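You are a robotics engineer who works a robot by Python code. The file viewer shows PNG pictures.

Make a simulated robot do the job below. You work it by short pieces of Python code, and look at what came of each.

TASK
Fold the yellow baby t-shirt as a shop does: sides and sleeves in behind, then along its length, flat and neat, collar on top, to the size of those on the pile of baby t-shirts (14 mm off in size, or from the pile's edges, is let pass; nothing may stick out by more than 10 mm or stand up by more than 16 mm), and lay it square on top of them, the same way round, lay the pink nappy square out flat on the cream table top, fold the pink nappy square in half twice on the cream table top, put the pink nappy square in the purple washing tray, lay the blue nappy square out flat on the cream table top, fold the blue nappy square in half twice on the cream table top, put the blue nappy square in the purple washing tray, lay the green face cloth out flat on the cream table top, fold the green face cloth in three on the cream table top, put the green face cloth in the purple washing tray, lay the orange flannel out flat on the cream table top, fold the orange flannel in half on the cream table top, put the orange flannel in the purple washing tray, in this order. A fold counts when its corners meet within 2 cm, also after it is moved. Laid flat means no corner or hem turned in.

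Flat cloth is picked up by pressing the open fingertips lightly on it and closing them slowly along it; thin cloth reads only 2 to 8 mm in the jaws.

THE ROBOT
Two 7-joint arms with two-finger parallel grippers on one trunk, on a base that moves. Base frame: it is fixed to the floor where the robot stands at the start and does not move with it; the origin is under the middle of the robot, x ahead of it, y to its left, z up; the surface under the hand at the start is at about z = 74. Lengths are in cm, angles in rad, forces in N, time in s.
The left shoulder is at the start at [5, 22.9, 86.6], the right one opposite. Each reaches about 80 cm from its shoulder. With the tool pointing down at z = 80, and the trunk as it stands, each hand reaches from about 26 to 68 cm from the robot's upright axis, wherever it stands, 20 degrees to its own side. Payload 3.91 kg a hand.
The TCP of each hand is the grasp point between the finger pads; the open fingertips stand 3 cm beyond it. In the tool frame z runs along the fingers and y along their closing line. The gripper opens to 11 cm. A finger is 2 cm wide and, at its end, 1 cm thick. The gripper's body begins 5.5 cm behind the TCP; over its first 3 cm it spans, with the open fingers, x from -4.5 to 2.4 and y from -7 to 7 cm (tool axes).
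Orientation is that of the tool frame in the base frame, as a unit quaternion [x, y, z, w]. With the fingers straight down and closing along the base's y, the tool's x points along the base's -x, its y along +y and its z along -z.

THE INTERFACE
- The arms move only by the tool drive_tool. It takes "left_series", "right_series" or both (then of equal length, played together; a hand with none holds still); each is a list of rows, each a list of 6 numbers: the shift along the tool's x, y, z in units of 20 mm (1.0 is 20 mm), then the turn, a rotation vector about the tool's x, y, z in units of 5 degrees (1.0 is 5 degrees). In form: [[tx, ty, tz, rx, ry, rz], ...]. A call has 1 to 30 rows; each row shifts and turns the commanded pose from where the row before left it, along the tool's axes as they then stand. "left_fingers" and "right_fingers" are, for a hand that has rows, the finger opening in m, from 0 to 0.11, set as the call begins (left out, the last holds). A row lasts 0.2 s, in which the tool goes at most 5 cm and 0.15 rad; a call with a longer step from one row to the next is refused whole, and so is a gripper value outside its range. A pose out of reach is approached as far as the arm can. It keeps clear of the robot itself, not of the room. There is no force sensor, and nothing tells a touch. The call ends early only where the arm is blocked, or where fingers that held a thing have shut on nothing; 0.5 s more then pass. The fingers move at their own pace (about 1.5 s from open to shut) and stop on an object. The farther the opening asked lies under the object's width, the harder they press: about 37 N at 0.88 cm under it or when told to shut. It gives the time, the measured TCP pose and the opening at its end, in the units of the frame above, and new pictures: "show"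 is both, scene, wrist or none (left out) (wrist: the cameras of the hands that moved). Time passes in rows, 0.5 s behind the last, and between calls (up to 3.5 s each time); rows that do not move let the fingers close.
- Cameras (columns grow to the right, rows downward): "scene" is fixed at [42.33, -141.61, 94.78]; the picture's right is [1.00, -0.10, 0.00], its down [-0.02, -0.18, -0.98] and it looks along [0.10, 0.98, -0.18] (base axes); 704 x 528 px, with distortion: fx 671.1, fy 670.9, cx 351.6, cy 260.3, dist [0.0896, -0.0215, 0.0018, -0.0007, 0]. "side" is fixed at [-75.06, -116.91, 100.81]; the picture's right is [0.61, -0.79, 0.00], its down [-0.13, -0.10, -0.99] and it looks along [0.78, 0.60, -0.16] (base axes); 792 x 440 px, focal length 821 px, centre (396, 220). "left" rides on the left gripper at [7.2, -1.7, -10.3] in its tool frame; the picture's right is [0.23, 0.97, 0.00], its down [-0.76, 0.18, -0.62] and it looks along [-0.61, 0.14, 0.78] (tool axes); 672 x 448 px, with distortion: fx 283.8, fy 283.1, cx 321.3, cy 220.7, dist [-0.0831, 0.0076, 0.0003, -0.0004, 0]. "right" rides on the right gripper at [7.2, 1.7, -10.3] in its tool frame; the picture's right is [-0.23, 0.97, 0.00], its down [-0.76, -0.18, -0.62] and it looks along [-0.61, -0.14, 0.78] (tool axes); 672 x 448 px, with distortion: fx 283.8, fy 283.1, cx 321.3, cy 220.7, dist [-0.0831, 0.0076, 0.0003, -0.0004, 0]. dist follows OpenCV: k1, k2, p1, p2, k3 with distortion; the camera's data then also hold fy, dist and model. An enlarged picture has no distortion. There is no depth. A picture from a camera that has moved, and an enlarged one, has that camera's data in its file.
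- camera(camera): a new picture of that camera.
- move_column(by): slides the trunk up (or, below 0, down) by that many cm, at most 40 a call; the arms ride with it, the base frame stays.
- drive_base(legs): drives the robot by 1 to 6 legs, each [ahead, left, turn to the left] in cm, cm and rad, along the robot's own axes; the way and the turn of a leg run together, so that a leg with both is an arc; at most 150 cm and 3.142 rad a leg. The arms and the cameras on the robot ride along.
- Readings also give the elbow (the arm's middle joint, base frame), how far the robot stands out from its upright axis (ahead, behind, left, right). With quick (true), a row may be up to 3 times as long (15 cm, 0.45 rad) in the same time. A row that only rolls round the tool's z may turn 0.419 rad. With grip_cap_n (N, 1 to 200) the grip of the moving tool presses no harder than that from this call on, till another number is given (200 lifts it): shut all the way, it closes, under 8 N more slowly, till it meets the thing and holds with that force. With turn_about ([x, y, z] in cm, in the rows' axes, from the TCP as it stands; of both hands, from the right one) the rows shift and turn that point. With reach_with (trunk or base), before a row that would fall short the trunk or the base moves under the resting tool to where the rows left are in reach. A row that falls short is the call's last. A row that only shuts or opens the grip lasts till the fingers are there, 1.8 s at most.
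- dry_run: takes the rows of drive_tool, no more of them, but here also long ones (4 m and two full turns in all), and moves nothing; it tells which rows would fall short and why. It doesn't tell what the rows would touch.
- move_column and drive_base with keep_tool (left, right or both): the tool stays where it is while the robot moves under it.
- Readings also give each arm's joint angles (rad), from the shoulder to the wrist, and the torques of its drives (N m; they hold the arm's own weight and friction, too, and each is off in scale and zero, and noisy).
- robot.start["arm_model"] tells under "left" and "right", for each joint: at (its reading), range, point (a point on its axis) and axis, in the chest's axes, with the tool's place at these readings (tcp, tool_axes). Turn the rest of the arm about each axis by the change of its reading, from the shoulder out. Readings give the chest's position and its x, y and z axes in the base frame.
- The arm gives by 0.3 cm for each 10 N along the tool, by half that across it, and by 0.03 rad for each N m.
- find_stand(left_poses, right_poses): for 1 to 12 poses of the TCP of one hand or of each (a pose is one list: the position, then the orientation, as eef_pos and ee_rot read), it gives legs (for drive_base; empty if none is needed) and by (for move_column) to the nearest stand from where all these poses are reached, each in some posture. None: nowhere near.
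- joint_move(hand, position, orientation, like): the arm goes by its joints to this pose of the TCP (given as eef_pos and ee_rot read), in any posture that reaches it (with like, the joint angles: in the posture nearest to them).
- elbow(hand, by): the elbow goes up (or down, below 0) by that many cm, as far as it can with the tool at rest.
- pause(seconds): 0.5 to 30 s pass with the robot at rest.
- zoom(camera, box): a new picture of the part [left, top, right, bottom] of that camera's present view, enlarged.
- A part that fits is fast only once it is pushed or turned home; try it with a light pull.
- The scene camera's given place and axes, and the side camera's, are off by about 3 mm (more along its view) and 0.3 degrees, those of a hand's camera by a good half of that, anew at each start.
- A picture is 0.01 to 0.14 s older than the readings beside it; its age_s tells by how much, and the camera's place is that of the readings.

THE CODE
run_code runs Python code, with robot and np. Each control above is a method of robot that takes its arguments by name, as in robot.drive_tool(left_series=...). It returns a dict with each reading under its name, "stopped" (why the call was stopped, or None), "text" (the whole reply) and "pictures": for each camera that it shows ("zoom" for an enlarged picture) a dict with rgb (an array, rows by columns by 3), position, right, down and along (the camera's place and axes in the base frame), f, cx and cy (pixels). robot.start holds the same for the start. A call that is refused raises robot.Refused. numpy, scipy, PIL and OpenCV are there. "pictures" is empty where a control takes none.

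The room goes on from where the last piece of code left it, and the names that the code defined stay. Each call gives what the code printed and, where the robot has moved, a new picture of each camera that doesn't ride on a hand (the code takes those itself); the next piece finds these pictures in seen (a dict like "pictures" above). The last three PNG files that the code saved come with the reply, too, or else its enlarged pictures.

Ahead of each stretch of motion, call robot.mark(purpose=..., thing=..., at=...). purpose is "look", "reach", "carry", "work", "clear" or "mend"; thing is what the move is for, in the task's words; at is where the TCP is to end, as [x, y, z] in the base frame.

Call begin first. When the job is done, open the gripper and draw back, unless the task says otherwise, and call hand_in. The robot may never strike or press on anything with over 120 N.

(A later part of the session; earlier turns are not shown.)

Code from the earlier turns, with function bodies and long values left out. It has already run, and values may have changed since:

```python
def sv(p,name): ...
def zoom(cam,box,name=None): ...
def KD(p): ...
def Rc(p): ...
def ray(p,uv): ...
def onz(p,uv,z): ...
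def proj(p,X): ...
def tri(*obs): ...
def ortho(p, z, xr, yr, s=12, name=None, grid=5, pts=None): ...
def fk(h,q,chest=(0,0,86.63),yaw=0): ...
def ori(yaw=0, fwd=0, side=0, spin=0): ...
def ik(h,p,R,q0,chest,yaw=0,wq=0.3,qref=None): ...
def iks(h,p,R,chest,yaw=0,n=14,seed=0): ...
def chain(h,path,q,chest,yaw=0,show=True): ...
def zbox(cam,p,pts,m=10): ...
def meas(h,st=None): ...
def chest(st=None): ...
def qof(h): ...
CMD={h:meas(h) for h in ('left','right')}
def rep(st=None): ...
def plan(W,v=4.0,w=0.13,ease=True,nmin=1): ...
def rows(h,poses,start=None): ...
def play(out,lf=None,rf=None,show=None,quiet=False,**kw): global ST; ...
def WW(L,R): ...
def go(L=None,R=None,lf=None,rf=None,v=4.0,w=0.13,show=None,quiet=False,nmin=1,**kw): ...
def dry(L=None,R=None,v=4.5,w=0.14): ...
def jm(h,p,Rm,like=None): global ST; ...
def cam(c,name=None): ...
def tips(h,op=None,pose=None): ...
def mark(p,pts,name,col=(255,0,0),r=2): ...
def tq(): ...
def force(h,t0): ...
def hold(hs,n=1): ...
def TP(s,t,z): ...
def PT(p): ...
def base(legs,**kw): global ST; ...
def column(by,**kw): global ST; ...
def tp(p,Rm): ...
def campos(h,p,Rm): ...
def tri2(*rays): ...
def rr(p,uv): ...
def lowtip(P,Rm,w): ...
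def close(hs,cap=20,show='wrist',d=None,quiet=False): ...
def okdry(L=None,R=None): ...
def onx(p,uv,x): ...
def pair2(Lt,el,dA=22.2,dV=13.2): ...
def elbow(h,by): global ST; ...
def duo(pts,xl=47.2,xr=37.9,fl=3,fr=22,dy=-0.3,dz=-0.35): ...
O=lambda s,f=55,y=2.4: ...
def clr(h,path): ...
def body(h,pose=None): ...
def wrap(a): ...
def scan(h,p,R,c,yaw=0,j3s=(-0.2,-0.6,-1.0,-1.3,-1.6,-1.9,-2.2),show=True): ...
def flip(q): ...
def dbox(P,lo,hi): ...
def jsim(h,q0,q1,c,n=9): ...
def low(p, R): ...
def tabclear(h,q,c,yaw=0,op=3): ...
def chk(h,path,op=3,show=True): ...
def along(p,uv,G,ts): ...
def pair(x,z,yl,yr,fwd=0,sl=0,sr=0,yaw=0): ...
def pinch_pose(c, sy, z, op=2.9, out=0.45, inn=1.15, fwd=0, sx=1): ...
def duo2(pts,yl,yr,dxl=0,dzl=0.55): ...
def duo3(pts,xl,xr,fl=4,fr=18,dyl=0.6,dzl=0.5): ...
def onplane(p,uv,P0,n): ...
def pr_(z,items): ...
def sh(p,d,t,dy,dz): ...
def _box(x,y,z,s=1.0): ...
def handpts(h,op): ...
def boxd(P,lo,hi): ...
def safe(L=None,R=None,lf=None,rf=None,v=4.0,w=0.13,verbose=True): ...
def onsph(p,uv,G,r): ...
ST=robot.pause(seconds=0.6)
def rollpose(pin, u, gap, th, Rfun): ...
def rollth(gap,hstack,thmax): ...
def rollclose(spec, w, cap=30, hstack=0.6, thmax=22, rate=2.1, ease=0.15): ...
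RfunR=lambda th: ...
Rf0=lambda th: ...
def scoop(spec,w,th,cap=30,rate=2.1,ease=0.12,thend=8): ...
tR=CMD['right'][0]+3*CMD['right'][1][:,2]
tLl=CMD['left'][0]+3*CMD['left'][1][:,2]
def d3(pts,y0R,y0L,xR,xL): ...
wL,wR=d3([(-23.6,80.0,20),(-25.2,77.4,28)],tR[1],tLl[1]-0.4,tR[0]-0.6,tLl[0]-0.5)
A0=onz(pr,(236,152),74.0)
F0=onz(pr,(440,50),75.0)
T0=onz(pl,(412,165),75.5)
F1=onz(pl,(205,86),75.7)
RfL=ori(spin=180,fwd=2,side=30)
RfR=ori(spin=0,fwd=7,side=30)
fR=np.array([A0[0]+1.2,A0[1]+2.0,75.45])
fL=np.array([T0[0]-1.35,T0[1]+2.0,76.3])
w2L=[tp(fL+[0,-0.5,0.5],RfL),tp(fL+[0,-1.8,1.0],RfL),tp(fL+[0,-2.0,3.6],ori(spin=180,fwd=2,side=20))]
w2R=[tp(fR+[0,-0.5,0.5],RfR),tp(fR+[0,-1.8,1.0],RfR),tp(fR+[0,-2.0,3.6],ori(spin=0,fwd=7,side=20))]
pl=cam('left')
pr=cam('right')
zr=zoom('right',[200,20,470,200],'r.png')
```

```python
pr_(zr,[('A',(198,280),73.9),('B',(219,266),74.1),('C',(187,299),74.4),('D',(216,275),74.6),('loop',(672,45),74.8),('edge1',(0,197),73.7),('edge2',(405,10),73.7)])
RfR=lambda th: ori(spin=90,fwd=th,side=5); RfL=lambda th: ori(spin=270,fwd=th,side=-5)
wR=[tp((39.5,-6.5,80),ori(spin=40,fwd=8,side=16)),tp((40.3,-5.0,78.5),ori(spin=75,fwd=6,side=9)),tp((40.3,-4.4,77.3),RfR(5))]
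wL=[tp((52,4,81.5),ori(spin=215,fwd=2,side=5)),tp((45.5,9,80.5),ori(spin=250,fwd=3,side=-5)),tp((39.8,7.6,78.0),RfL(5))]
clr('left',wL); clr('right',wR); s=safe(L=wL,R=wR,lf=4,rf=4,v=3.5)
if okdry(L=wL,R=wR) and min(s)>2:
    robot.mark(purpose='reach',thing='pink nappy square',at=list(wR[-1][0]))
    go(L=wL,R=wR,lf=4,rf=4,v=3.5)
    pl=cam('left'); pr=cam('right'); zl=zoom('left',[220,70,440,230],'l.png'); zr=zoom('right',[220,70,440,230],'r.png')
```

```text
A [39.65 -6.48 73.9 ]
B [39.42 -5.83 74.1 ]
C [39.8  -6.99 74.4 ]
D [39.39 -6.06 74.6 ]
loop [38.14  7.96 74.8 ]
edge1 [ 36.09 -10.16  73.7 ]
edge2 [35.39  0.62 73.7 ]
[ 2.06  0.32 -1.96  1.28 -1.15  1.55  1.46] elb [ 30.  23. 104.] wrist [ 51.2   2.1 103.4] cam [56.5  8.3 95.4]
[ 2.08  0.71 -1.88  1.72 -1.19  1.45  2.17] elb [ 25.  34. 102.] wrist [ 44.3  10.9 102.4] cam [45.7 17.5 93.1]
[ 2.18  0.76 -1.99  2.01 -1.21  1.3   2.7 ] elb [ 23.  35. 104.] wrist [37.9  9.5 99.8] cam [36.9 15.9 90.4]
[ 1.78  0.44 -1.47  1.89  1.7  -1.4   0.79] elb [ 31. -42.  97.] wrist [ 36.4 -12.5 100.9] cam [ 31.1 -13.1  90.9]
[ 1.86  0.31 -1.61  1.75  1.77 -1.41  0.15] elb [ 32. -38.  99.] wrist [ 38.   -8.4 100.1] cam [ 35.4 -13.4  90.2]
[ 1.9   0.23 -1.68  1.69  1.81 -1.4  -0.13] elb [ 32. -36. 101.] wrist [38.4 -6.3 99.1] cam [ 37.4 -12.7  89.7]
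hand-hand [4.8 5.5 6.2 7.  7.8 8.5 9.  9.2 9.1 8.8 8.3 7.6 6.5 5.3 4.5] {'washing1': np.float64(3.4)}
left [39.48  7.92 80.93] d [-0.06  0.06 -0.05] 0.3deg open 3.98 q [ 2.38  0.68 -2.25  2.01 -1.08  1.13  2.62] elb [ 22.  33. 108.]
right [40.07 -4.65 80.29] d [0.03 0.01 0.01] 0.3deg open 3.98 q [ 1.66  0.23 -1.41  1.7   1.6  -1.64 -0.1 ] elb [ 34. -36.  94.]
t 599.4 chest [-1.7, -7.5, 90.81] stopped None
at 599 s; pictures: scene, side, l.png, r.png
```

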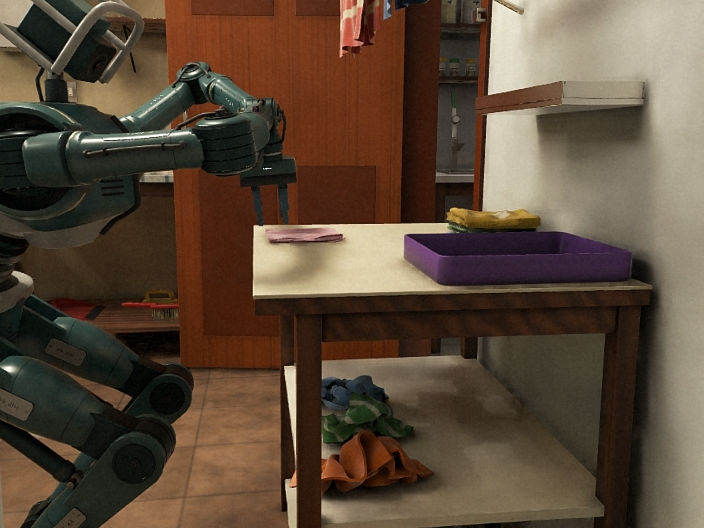

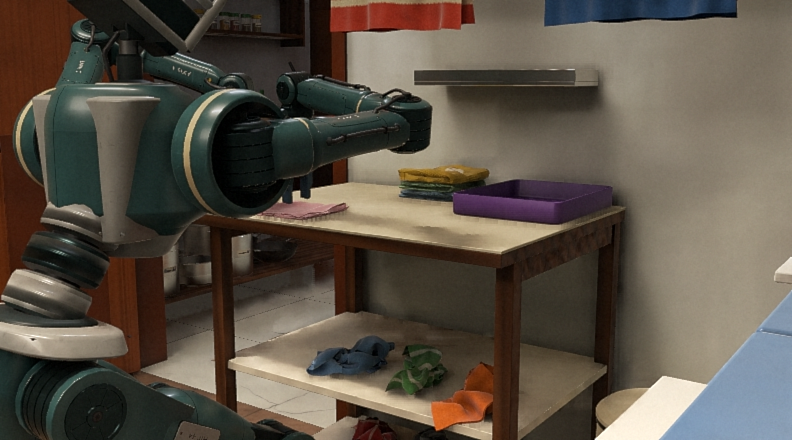

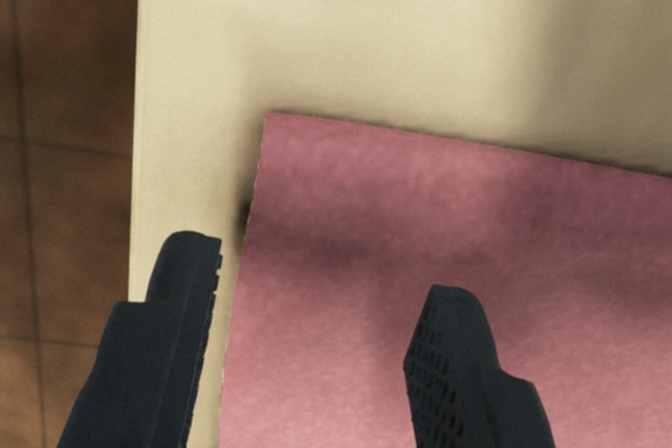

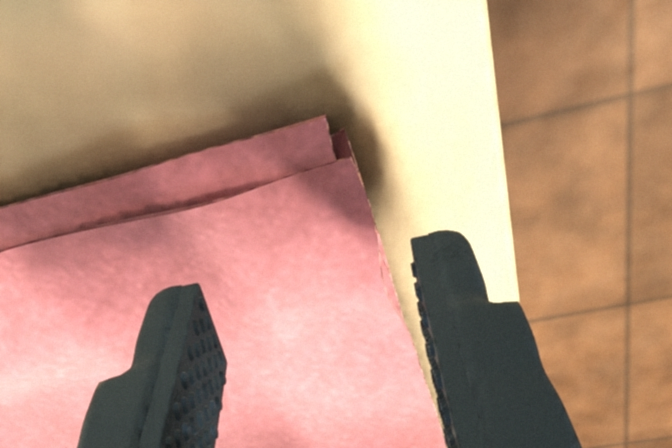

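```python
Dn=onz(zr,(352,157),74.6); An=onz(zr,(344,130),73.9); Cn=onz(zr,(327,115),74.4); HR=onz(zr,(392,280),74.2); ER=onz(zr,(510,220),73.7)
Ln=onz(zl,(267,112),75.4); HL=onz(zl,(245,230),75.2); EL=onz(zl,(131,250),74.5); print(Dn,An,Cn,HR,ER); print(Ln,HL,EL)
ux=np.array([-1.,0,0])
pinR=np.array([HR[0]+3.0,Dn[1]+1.05,74.08]); pinL=np.array([HL[0]+3.0,Ln[1]-1.6,74.8])
sR=np.array([ER[0]+0.95-pinR[0],0,0]); sL=np.array([EL[0]+0.95-pinL[0],0,0]); print(pinR,pinL,sR,sL)
sm=(sR+sL)/2; sR=(sR+sm)/2; sL=(sL+sm)/2
R0=rollpose(pinR,ux,4.0,4,RfR); L0=rollpose(pinL,ux,4.0,4,RfL)
wR=[(R0[0]+[0,0,1.4],R0[1]),R0]; wL=[(L0[0]+[0,0,1.6],L0[1]),L0]
w2R=[rollpose(pinR+sR*0.55,ux,4.0,6,RfR),rollpose(pinR+sR,ux,4.0,22,RfR)]; w2L=[rollpose(pinL+sL*0.55,ux,4.0,6,RfL),rollpose(pinL+sL,ux,4.0,22,RfL)]
if okdry(L=wL+w2L,R=wR+w2R) and min(safe(L=wL+w2L,R=wR+w2R))>1.5:
    go(L=wL,R=wR,v=[1.4,0.7])
    robot.mark(purpose='carry',thing='pink nappy square',at=list(w2R[-1][0]))
    go(L=w2L,R=w2R,v=0.9,w=0.085)
zl=zoom('left',[220,90,440,250],'l.png'); zr=zoom('right',[220,90,440,250],'r.png'); zs=zoom('scene',[230,195,350,265],'s.png')
```

```text
[39.33978229 -5.92367422 74.6       ] [39.4734412  -6.22016395 73.9       ] [39.68780739 -6.80456754 74.4       ] [39.04039761 -2.50951084 74.2       ] [36.17385744 -3.29271433 73.7       ]
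[38.50105906 10.07273509 75.4       ] [38.55437237  7.30863196 75.2       ] [36.10219641  5.8653799  74.5       ]
[42.04039761 -4.87367422 74.08      ] [41.55437237  8.47273509 74.8       ] [-4.91654018  0.          0.        ] [-4.50217595  0.          0.        ]
hand-hand [5.8 5.8 5.6 5.4 5.3] {}
left [39.31  8.65 77.67] d [-0.04 -0.07  0.03] 0.2deg open 3.98 q [ 2.33  0.69 -2.29  2.04 -1.14  1.08  2.64] elb [ 22.  34. 107.]
right [39.85 -5.17 77.01] d [ 0.01 -0.05  0.09] 0.2deg open 3.98 q [ 1.6   0.25 -1.44  1.73  1.56 -1.61 -0.1 ] elb [ 34. -36.  92.]
t 600.6 chest [-1.71, -7.5, 90.81] stopped None
left [33.94  8.64 76.83] d [-0.03 -0.01  0.01] 0.1deg open 3.98 q [ 1.24  0.9  -1.06  2.46 -1.9   1.76  3.  ] elb [23. 39. 85.]
right [34.3  -5.08 76.26] d [ 0.05 -0.03  0.16] 0.4deg open 3.98 q [ 1.67  0.24 -1.56  2.1   1.28 -1.58  0.3 ] elb [ 34. -36.  94.]
t 604.1 chest [-1.71, -7.5, 90.85] stopped None
at 604 s; pictures: scene, side, l.png, r.png, s.png
```

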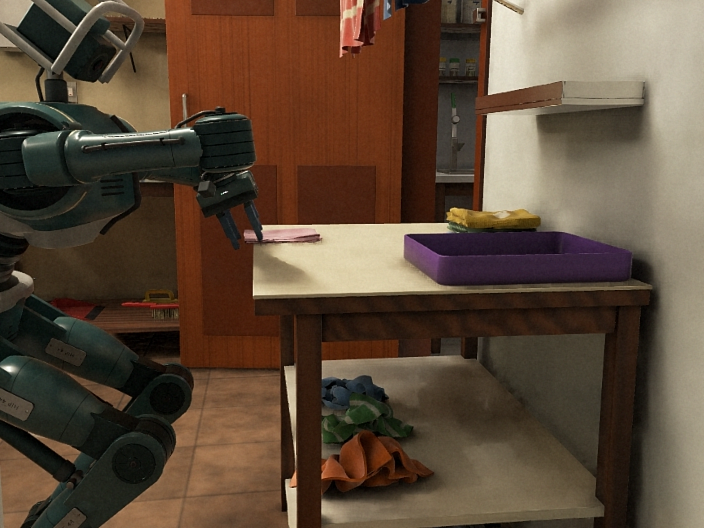

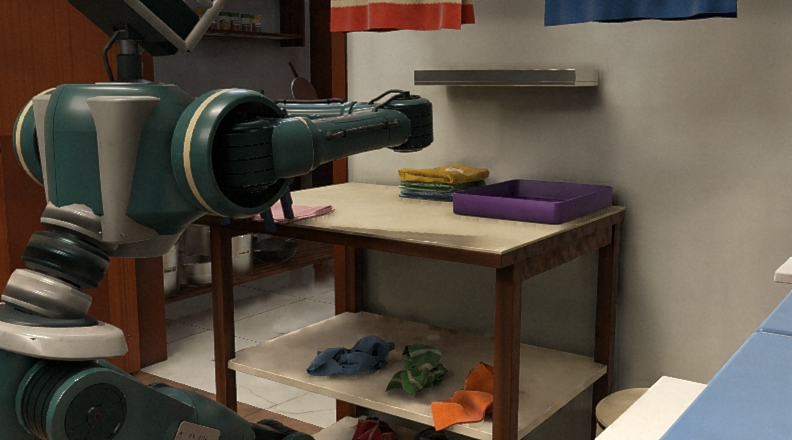

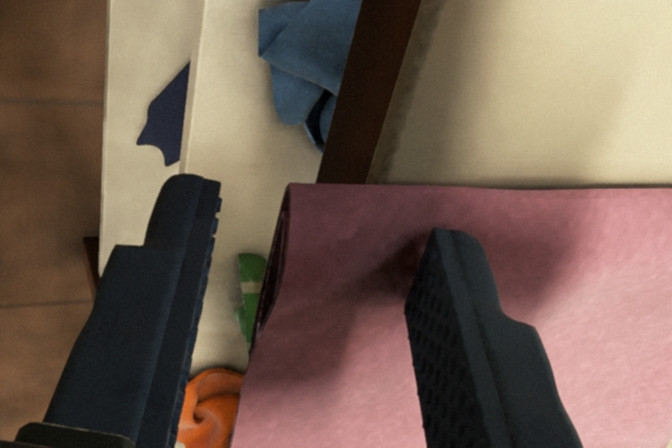

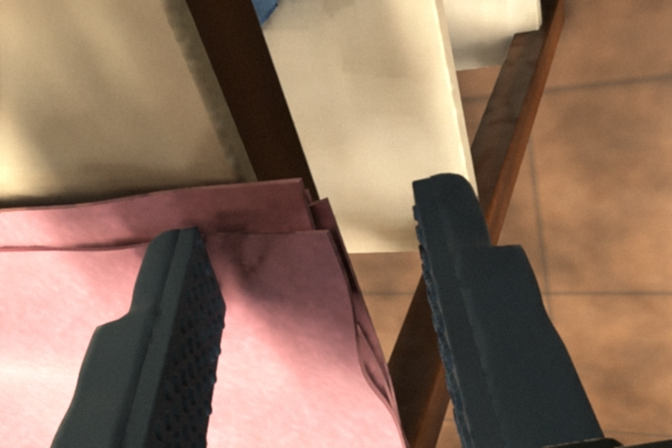

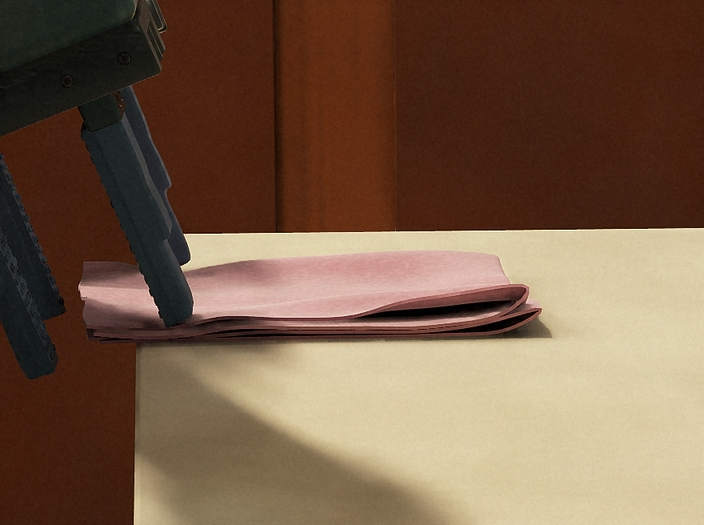

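```python
import inspect
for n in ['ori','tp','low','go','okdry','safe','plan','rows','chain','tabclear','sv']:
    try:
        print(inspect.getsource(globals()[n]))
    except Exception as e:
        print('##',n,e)
rep()
print(pinR,sR,pinL,sL)
pl=cam('left','l.png'); pr=cam('right','r.png'); ps=cam('scene','s.png')
```

```text
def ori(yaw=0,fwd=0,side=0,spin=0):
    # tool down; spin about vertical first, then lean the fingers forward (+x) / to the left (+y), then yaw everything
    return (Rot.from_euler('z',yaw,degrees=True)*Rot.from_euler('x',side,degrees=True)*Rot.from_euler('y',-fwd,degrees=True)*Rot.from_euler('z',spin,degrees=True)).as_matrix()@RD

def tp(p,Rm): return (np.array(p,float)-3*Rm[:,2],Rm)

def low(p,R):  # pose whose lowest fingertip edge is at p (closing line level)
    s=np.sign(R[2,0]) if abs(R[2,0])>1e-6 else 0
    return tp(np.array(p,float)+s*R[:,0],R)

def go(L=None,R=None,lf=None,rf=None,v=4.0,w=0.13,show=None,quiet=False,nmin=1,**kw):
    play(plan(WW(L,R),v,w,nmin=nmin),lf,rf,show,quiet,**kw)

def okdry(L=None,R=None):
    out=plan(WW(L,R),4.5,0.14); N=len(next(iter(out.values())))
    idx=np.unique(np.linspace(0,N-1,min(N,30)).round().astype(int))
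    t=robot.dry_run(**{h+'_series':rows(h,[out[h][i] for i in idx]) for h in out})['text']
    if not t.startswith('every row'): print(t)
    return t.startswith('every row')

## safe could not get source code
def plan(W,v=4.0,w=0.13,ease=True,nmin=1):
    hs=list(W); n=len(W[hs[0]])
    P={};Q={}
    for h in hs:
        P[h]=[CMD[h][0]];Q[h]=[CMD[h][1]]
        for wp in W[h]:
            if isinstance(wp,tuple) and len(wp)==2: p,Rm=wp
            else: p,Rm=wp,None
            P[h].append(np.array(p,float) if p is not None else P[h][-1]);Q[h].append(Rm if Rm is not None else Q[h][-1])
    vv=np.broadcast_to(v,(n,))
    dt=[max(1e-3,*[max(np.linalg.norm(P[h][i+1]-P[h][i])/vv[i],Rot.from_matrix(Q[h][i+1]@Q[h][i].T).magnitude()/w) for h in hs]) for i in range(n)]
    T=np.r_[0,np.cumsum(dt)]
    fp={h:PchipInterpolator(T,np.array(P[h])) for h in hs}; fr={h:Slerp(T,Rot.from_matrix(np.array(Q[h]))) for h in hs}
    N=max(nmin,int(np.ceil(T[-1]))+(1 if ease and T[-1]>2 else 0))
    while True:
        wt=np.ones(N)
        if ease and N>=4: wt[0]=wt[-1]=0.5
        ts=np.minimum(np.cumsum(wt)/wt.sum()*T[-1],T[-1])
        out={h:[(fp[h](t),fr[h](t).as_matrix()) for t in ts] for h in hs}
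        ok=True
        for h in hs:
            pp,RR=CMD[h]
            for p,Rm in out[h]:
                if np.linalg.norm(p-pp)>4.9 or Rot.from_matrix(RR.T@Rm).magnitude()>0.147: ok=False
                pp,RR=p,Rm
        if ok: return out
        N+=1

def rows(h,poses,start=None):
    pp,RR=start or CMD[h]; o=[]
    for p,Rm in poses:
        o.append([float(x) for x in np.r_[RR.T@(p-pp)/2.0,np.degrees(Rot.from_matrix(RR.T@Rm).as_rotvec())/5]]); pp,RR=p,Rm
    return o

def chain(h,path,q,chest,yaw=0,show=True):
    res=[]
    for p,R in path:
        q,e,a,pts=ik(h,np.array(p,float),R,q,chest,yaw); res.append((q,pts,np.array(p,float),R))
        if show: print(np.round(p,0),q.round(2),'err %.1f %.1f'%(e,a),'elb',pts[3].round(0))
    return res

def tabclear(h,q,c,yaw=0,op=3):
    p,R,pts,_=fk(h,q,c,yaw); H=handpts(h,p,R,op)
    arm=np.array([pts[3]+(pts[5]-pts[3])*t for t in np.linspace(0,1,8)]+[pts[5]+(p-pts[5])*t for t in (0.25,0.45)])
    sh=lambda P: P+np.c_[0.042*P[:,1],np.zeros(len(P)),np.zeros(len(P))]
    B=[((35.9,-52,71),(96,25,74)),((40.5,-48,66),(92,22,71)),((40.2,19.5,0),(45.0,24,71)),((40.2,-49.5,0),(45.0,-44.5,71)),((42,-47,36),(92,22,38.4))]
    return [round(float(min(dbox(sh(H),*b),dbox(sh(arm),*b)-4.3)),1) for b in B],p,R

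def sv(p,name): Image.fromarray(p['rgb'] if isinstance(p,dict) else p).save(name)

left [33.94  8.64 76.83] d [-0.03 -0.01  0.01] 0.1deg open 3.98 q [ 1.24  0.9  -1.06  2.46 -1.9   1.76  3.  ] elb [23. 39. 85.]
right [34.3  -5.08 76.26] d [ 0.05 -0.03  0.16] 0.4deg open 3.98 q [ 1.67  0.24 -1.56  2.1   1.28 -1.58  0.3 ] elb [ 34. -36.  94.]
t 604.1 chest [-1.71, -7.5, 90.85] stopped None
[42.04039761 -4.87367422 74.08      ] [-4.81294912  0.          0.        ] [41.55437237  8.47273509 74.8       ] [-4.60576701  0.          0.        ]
at 604 s; pictures: l.png, r.png, s.png
```

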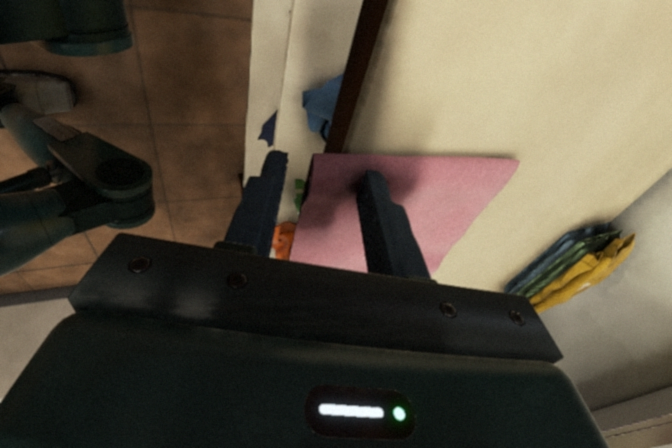

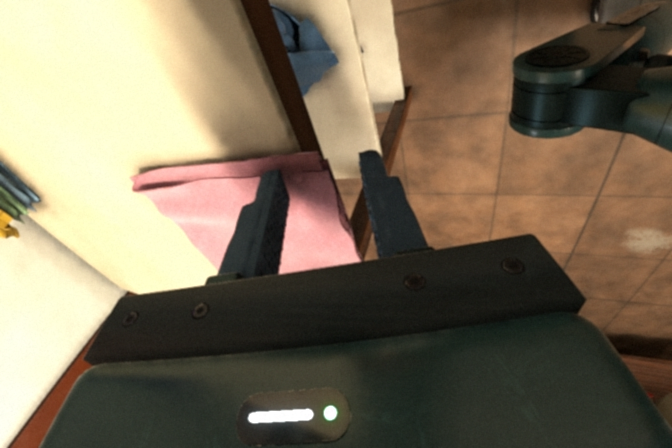

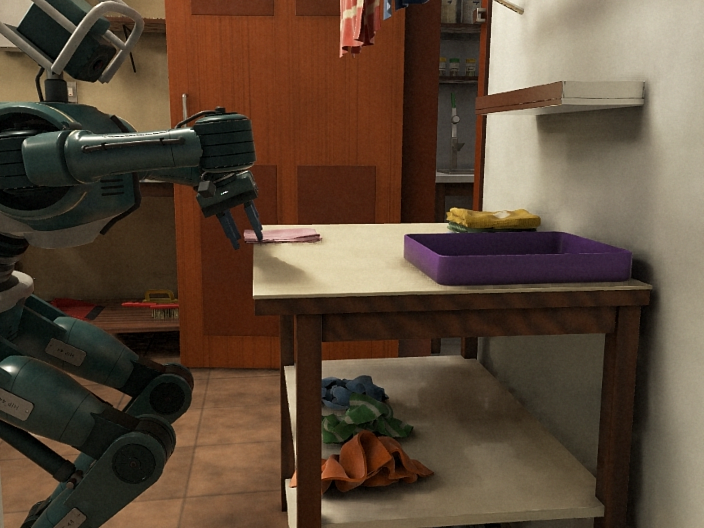

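```python
robot.mark(purpose='reach',thing='pink nappy square',at=[36.5,-4.9,77])
ux=np.array([-1.,0,0])
scoop({'right':(pinR+sR,ux,RfR),'left':(pinL+sL,ux,RfL)},4.0,22,thend=18)
pl=cam('left'); pr=cam('right'); ps=cam('scene')
zl=zoom('left',[270,120,420,240],'l.png'); zr=zoom('right',[230,110,380,230],'r.png'); zs=zoom('scene',[220,200,340,270],'s.png')
```

```text
left [35.79  8.67 77.82] d [-0.09 -0.05  0.13] 0.5deg open 0.42 q [ 1.27  0.87 -1.04  2.34 -1.82  1.77  2.93] elb [24. 38. 86.]
right [36.05 -5.09 77.22] d [-0.11  0.03  0.25] 0.1deg open 0.39 q [ 1.67  0.26 -1.52  2.01  1.37 -1.57  0.19] elb [ 34. -36.  94.]
t 606.2 chest [-1.74, -7.5, 90.84] stopped None
at 606 s; pictures: scene, side, l.png, r.png, s.png
```

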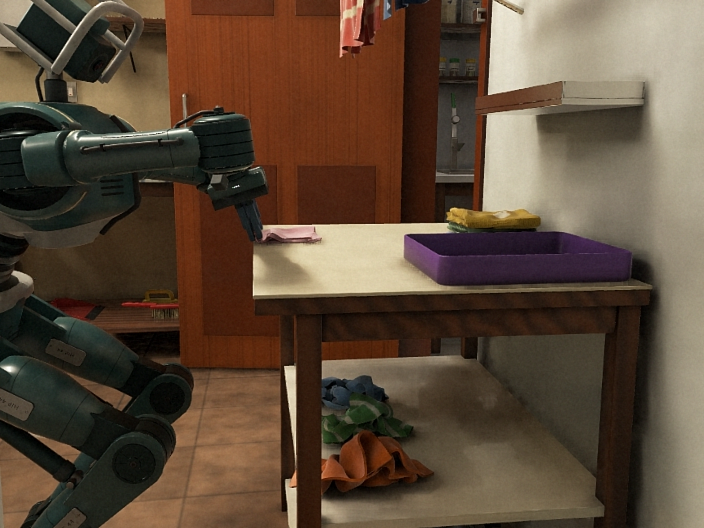

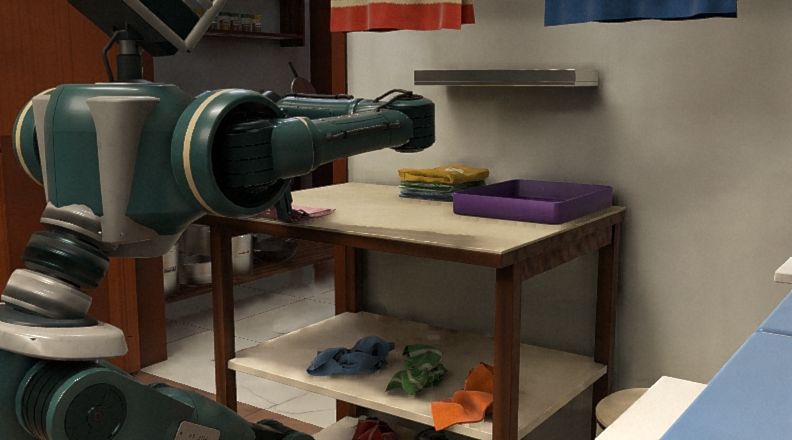

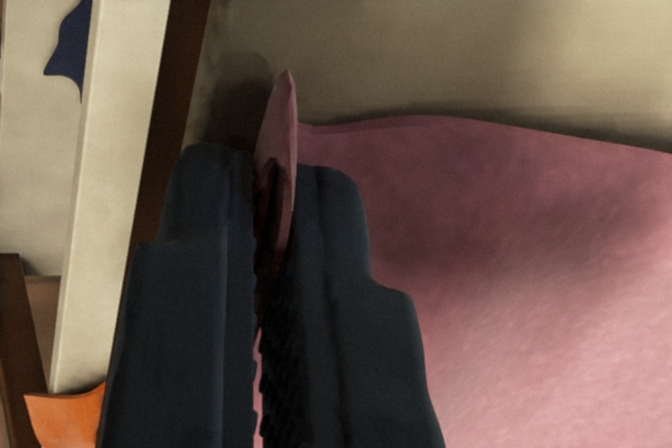

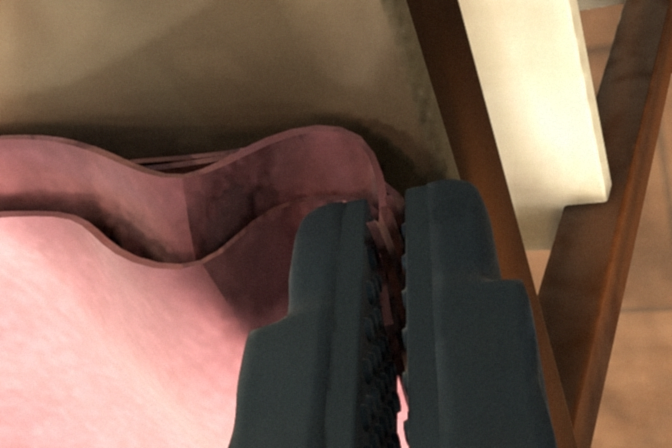

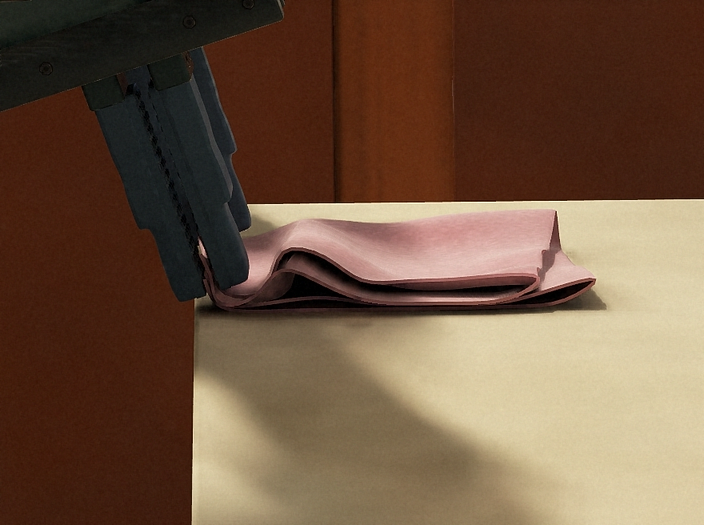

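```python
zs=zoom('scene',[240,220,290,255],'s.png')
tR=CMD['right'][0]+3*CMD['right'][1][:,2]; tL=CMD['left'][0]+3*CMD['left'][1][:,2]
print(tR,tL)
def carry2(pts,yL,yR,dxl=0.0,dzl=0.6,sL=-5,sR=5,yawL=0):
    wL=[tp((x+dxl,yL,z+dzl),ori(spin=270,fwd=f,side=sL,yaw=yawL)) for x,z,f in pts]
    wR=[tp((x,yR,z),ori(spin=90,fwd=f,side=sR)) for x,z,f in pts]
    return wL,wR
pts=[(39.3,77.0,20),(43.5,81.3,28),(48,86,40),(51.5,91.5,53)]
wL,wR=carry2(pts,tL[1],tR[1],dxl=tL[0]-tR[0])
print(okdry(wL,wR)); print(safe(wL,wR))
clr('left',wL); clr('right',wR)
```

```text
[37.08479002 -4.86963433 74.12982384] [36.80594688  8.4686952  74.84982384]
True
hand-hand [5.5 5.3 5.2 5.  4.8 4.5 4.4] {}
(np.float64(4.436832698772937), np.float64(10.320279477634985))
[ 1.58  0.91 -1.3   2.26 -1.71  1.62  2.92] elb [24. 39. 92.] wrist [31.5 10.3 98.2] cam [32.9 16.7 88.8]
[ 1.69  0.88 -1.32  2.18 -1.77  1.6   2.87] elb [24. 38. 94.] wrist [ 32.9  10.2 101.3] cam [35.5 16.6 92.2]
[ 1.61  0.82 -1.17  2.12 -1.97  1.64  2.81] elb [26. 37. 93.] wrist [ 33.6   9.9 103.4] cam [37.9 16.4 95. ]
[ 1.55  0.76 -1.03  2.09 -2.19  1.66  2.74] elb [27. 35. 91.] wrist [ 33.7   9.6 105.3] cam [39.6 16.2 98.1]
[ 1.89  0.26 -1.65  1.94  1.5  -1.42  0.14] elb [ 32. -37. 100.] wrist [31.8 -6.7 97.6] cam [ 33.2 -13.1  88.2]
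[ 2.01  0.26 -1.7   1.87  1.48 -1.37  0.09] elb [ 31. -36. 104.] wrist [ 33.2  -6.6 100.7] cam [ 35.8 -13.   91.6]
[ 2.09  0.24 -1.72  1.81  1.35 -1.36  0.09] elb [ 30. -36. 106.] wrist [ 33.9  -6.3 102.8] cam [ 38.1 -12.8  94.4]
[ 2.15  0.23 -1.73  1.78  1.18 -1.36  0.1 ] elb [ 29. -36. 107.] wrist [ 33.9  -6.  104.7] cam [ 39.9 -12.6  97.5]
at 606 s; pictures: scene, side, s.png
```

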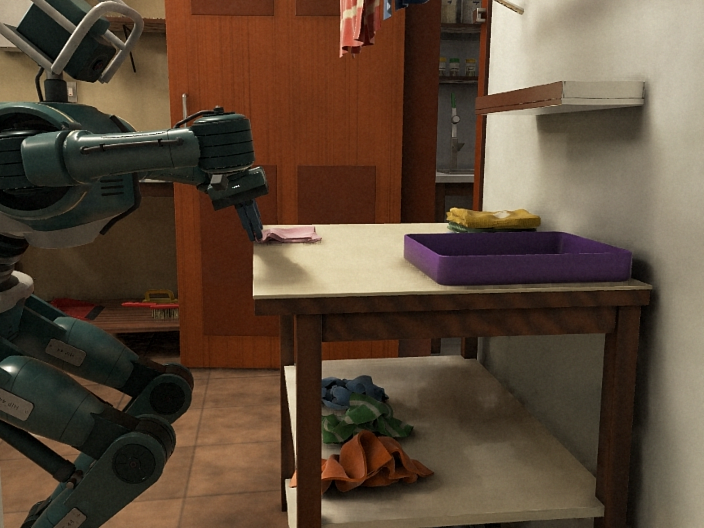

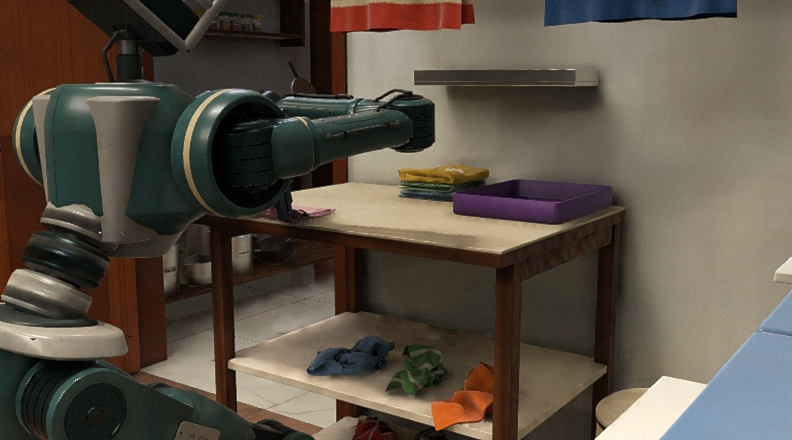

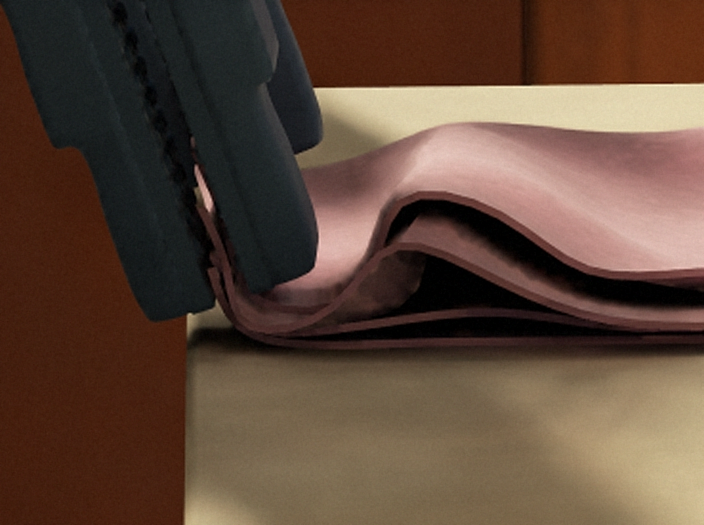

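```python
robot.mark(purpose='carry',thing='pink nappy square',at=[49.1,-4.9,93.3])
go(wL[:2],wR[:2],v=2.0)
zs=zoom('scene',[240,180,340,255],'s.png')
zl=zoom('left',[250,100,460,240],'l.png'); zr=zoom('right',[200,100,410,240],'r.png')
```

```text
left [41.84  8.7  84.56] d [0.03 0.   0.02] 0.3deg open 0.42 q [ 1.41  0.8  -1.    2.17 -1.87  1.8   2.82] elb [26. 36. 88.]
right [42.15 -5.11 84.  ] d [ 0.06 -0.01  0.06] 0.2deg open 0.39 q [ 1.78  0.26 -1.46  1.87  1.32 -1.6   0.05] elb [ 33. -36.  97.]
t 607.8 chest [-1.71, -7.5, 90.85] stopped None
at 608 s; pictures: scene, side, s.png, l.png, r.png
```

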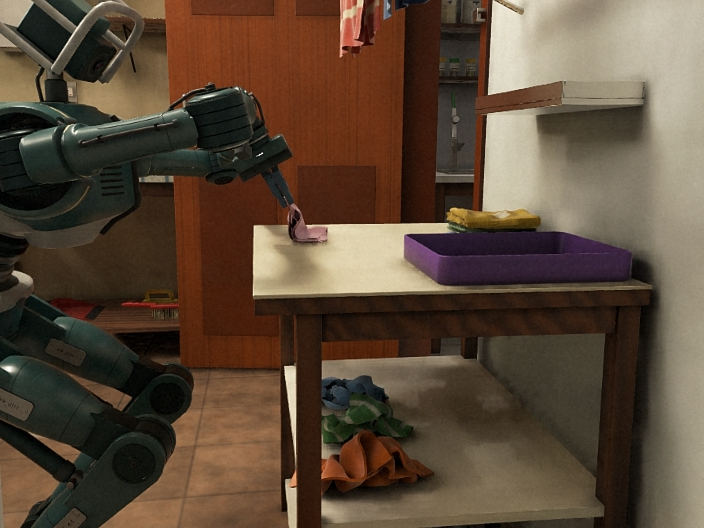

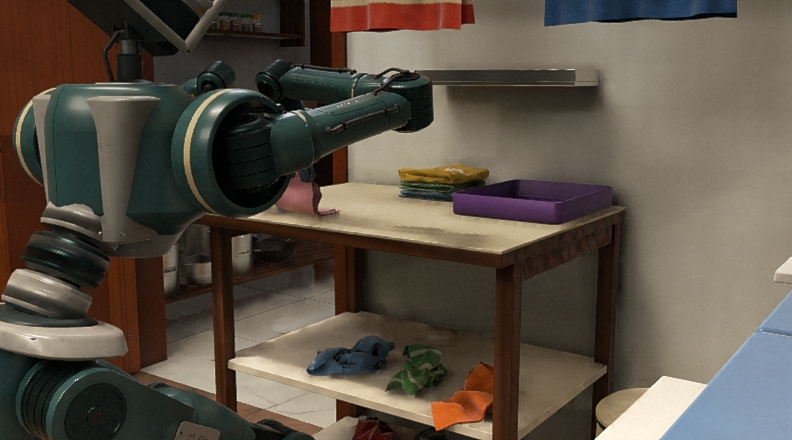

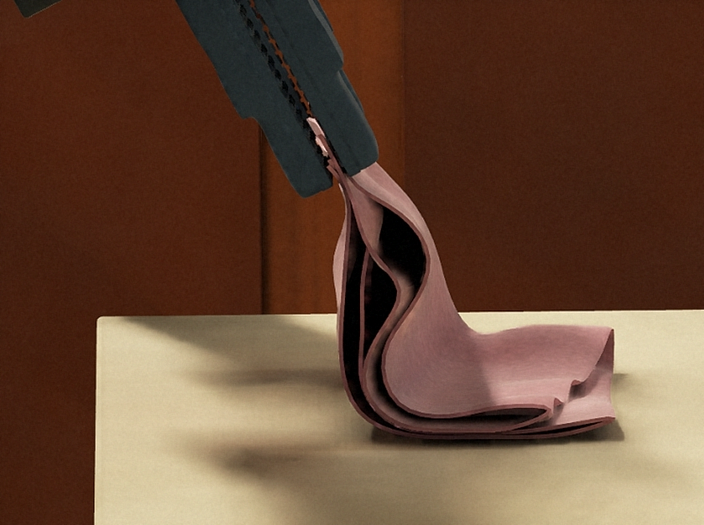

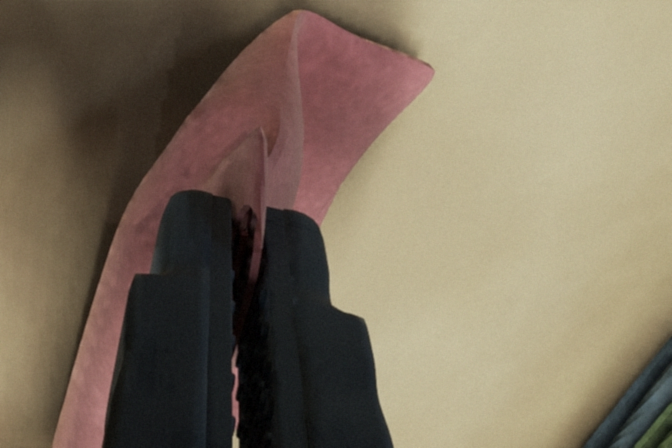

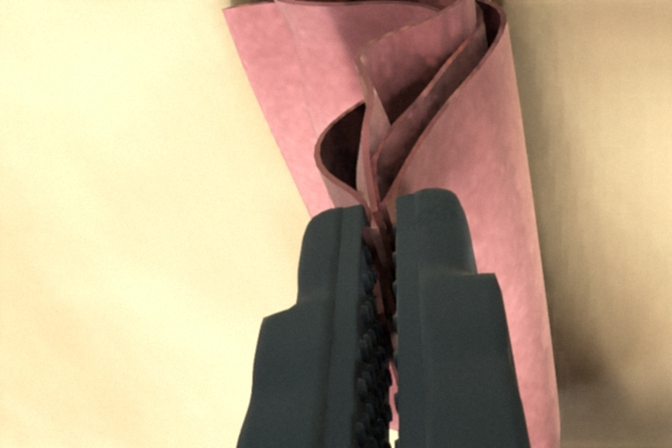

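```python
pts=[(48,86,40),(51.0,90.5,50),(51.5,94,53)]
wL,wR=carry2(pts,tL[1],tR[1],dxl=tL[0]-tR[0])
print(okdry(wL,wR)); print(safe(wL,wR))
go(wL,wR,v=2.2)
ps=cam('scene'); pd2=cam('side')
zs=zoom('scene',zbox('scene',ps,[(44,-6,97),(60,-6,74)],4),'s.png')
zd=zoom('side',zbox('side',pd2,[(51,12,97),(51,-12,74)],12),'d.png')
```

```text
True
hand-hand [5.1 4.9 4.7 4.5 4.4] {}
(np.float64(4.436832698772939), np.float64(8.321838841515712))
left [48.84  8.64 96.39] d [ 0.01  0.01 -0.01] 0.1deg open 0.39 q [ 1.58  0.72 -0.97  2.05 -2.17  1.72  2.7 ] elb [28. 35. 92.]
right [49.18 -5.03 95.83] d [ 0.08 -0.    0.03] 0.1deg open 0.39 q [ 1.97  0.23 -1.47  1.74  1.07 -1.57 -0.04] elb [ 31. -36. 103.]
t 609.8 chest [-1.69, -7.5, 90.8] stopped None
at 610 s; pictures: scene, side, s.png, d.png
```

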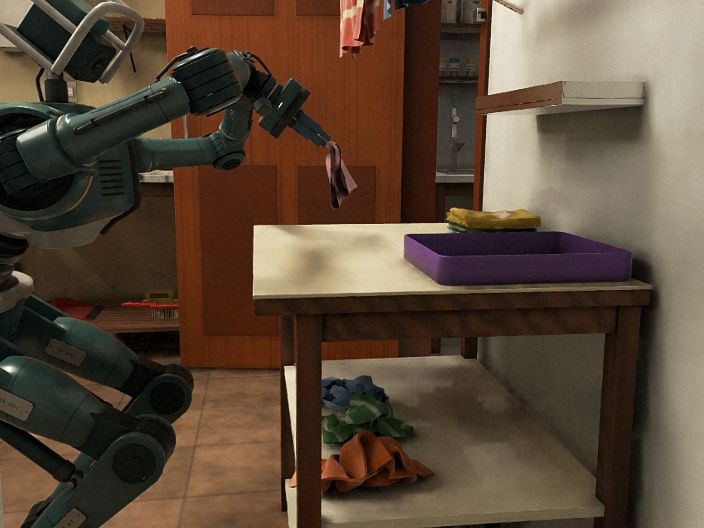

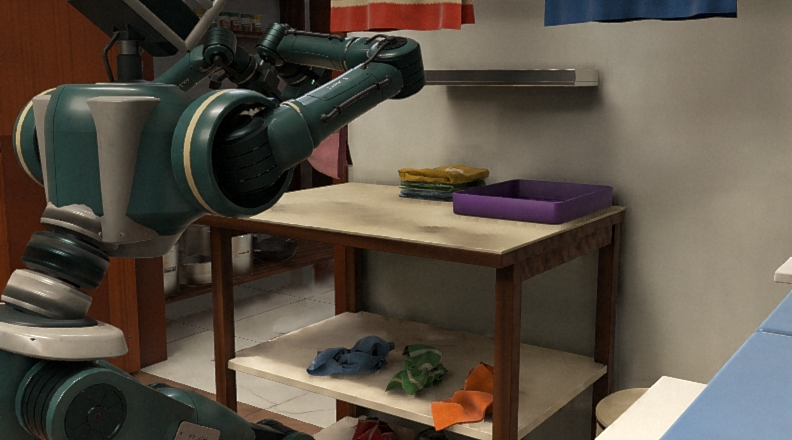

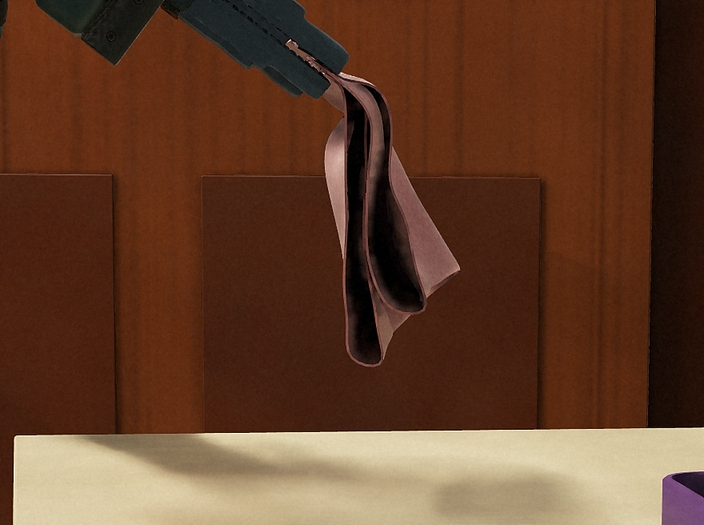

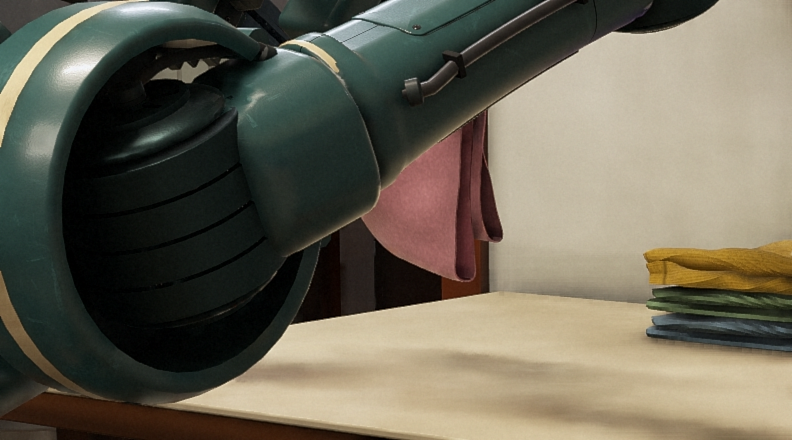

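```python
def ony(p,uv,y):
    d=ray(p,uv)[0]; o=np.array(p['position'],float); return (o+d*((y-o[1])/d[1])).round(2)
for nm,uv,y in [('tip',(335,88),-5.9),('low',(366,366),-7),('up',(415,313),-6),('foldcorner',(459,270),9.5)]: print(nm,ony(zs,uv,y))
print(ST['robot x, y, heading'])
robot.mark(purpose='carry',thing='pink nappy square',at=[60,-36,95.8])
bx,by,bh=ST['robot x, y, heading']
base([[9.5-bx,-38.5-by,-bh]])
```

```text
tip [51.02 -5.9  93.82]
low [52.32 -7.   81.03]
up [54.71 -6.   83.4 ]
foldcorner [58.44  9.5  84.33]
[-1.55, -7.62, -0.001]
[9.03, -38.05, -0.005] [54.0, 30.0, 49.0, 33.0]
left [ 59.64 -22.33  96.38] d [0. 0. 0.] 0.0deg open 0.39 q [ 1.58  0.72 -0.97  2.05 -2.17  1.72  2.7 ] elb [38.  4. 92.]
right [ 59.92 -36.01  95.78] d [0. 0. 0.] 0.0deg open 0.39 q [ 1.97  0.23 -1.47  1.74  1.07 -1.57 -0.04] elb [ 42. -67. 103.]
t 613.2 chest [9.09, -38.4, 90.82] stopped None
at 613 s; pictures: scene, side
```

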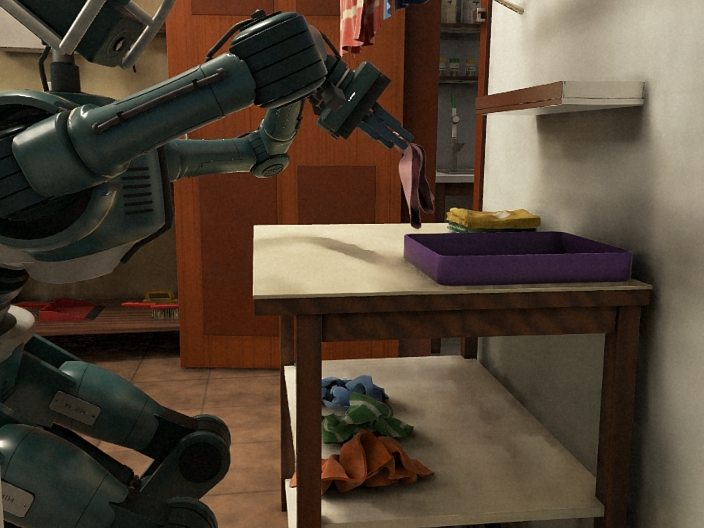

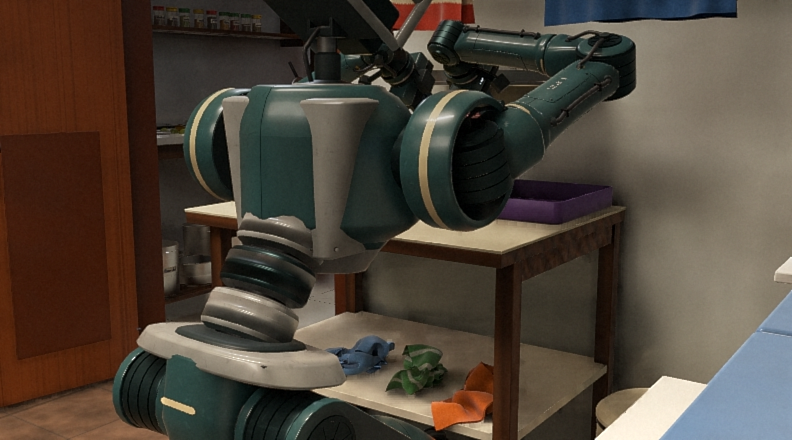

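```python
tR=CMD['right'][0]+3*CMD['right'][1][:,2]; tL=CMD['left'][0]+3*CMD['left'][1][:,2]
print(tR,tL)
def carry3(pts,dL,sL=-5,sR=5):
    wL=[tp(np.array((x,y,z))+dL,ori(spin=270,fwd=f,side=sL)) for x,y,z,f in pts]
    wR=[tp((x,y,z),ori(spin=90,fwd=f,side=sR)) for x,y,z,f in pts]
    return wL,wR
dL=tL-tR; dL[0]=-0.28
pts=[(63.5,-41,93.5,53),(69,-42.7,91.8,55),(76,-42.7,90.3,56),(82,-42.7,88.6,54),(85,-42.7,87.3,52)]
wL,wR=carry3(pts,dL)
print(okdry(wL,wR)); print(safe(wL,wR))
clr('left',wL); clr('right',wR)
ps=cam('scene'); pr=cam('right','r.png'); pl=cam('left','l.png')
zs=zoom('scene',[380,120,660,300],'s.png')
```

```text
[ 62.31234703 -35.85976088  93.97608651] [ 62.0397937  -22.49298005  94.58711748]
True
hand-hand [4.5 4.5 4.4 4.4 4.4 4.4 4.5 4.5] {'washing1': np.float64(1.3), 'washing2': np.float64(3.4), 'shelf': np.float64(1.0)}
(np.float64(4.372625079499022), np.float64(0.9838090488563602))
[ 1.63  0.58 -1.08  1.96 -2.22  1.72  2.78] elb [41. -0. 93.] wrist [ 45.7 -26.5 107.3] cam [ 51.6 -19.9 100.1]
[ 1.55  0.48 -1.08  1.79 -2.38  1.62  2.69] elb [43. -3. 91.] wrist [ 50.7 -28.2 105. ] cam [ 56.9 -21.6  98. ]
[ 1.56  0.42 -1.15  1.53 -2.42  1.41  2.61] elb [43. -5. 91.] wrist [ 57.5 -28.3 103.2] cam [ 63.7 -21.6  96.3]
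[ 1.63  0.33 -1.28  1.2  -2.31  1.21  2.51] elb [44. -7. 93.] wrist [ 63.9 -28.2 102.1] cam [ 70.  -21.6  95. ]
[ 1.68  0.25 -1.39  0.98 -2.19  1.09  2.43] elb [ 44. -10.  95.] wrist [ 67.4 -28.2 101.4] cam [ 73.2 -21.6  94.1]
[ 2.07  0.4  -1.62  1.83  1.14 -1.42 -0.04] elb [ 40. -72. 105.] wrist [ 45.9 -42.1 106.7] cam [ 51.9 -48.8  99.5]
[ 1.99  0.41 -1.66  1.71  1.04 -1.31 -0.13] elb [ 41. -72. 103.] wrist [ 51.  -43.8 104.4] cam [ 57.1 -50.4  97.4]
[ 1.88  0.33 -1.63  1.44  0.97 -1.19 -0.27] elb [ 43. -70. 100.] wrist [ 57.8 -43.8 102.6] cam [ 64.  -50.4  95.7]
[ 1.78  0.21 -1.58  1.09  0.99 -1.09 -0.49] elb [ 44. -66.  97.] wrist [ 64.2 -43.8 101.5] cam [ 70.2 -50.4  94.4]
[ 1.73  0.1  -1.52  0.85  1.03 -1.04 -0.65] elb [ 45. -63.  96.] wrist [ 67.7 -43.9 100.8] cam [ 73.5 -50.5  93.5]
at 614 s; pictures: scene, side, r.png, l.png, s.png
```

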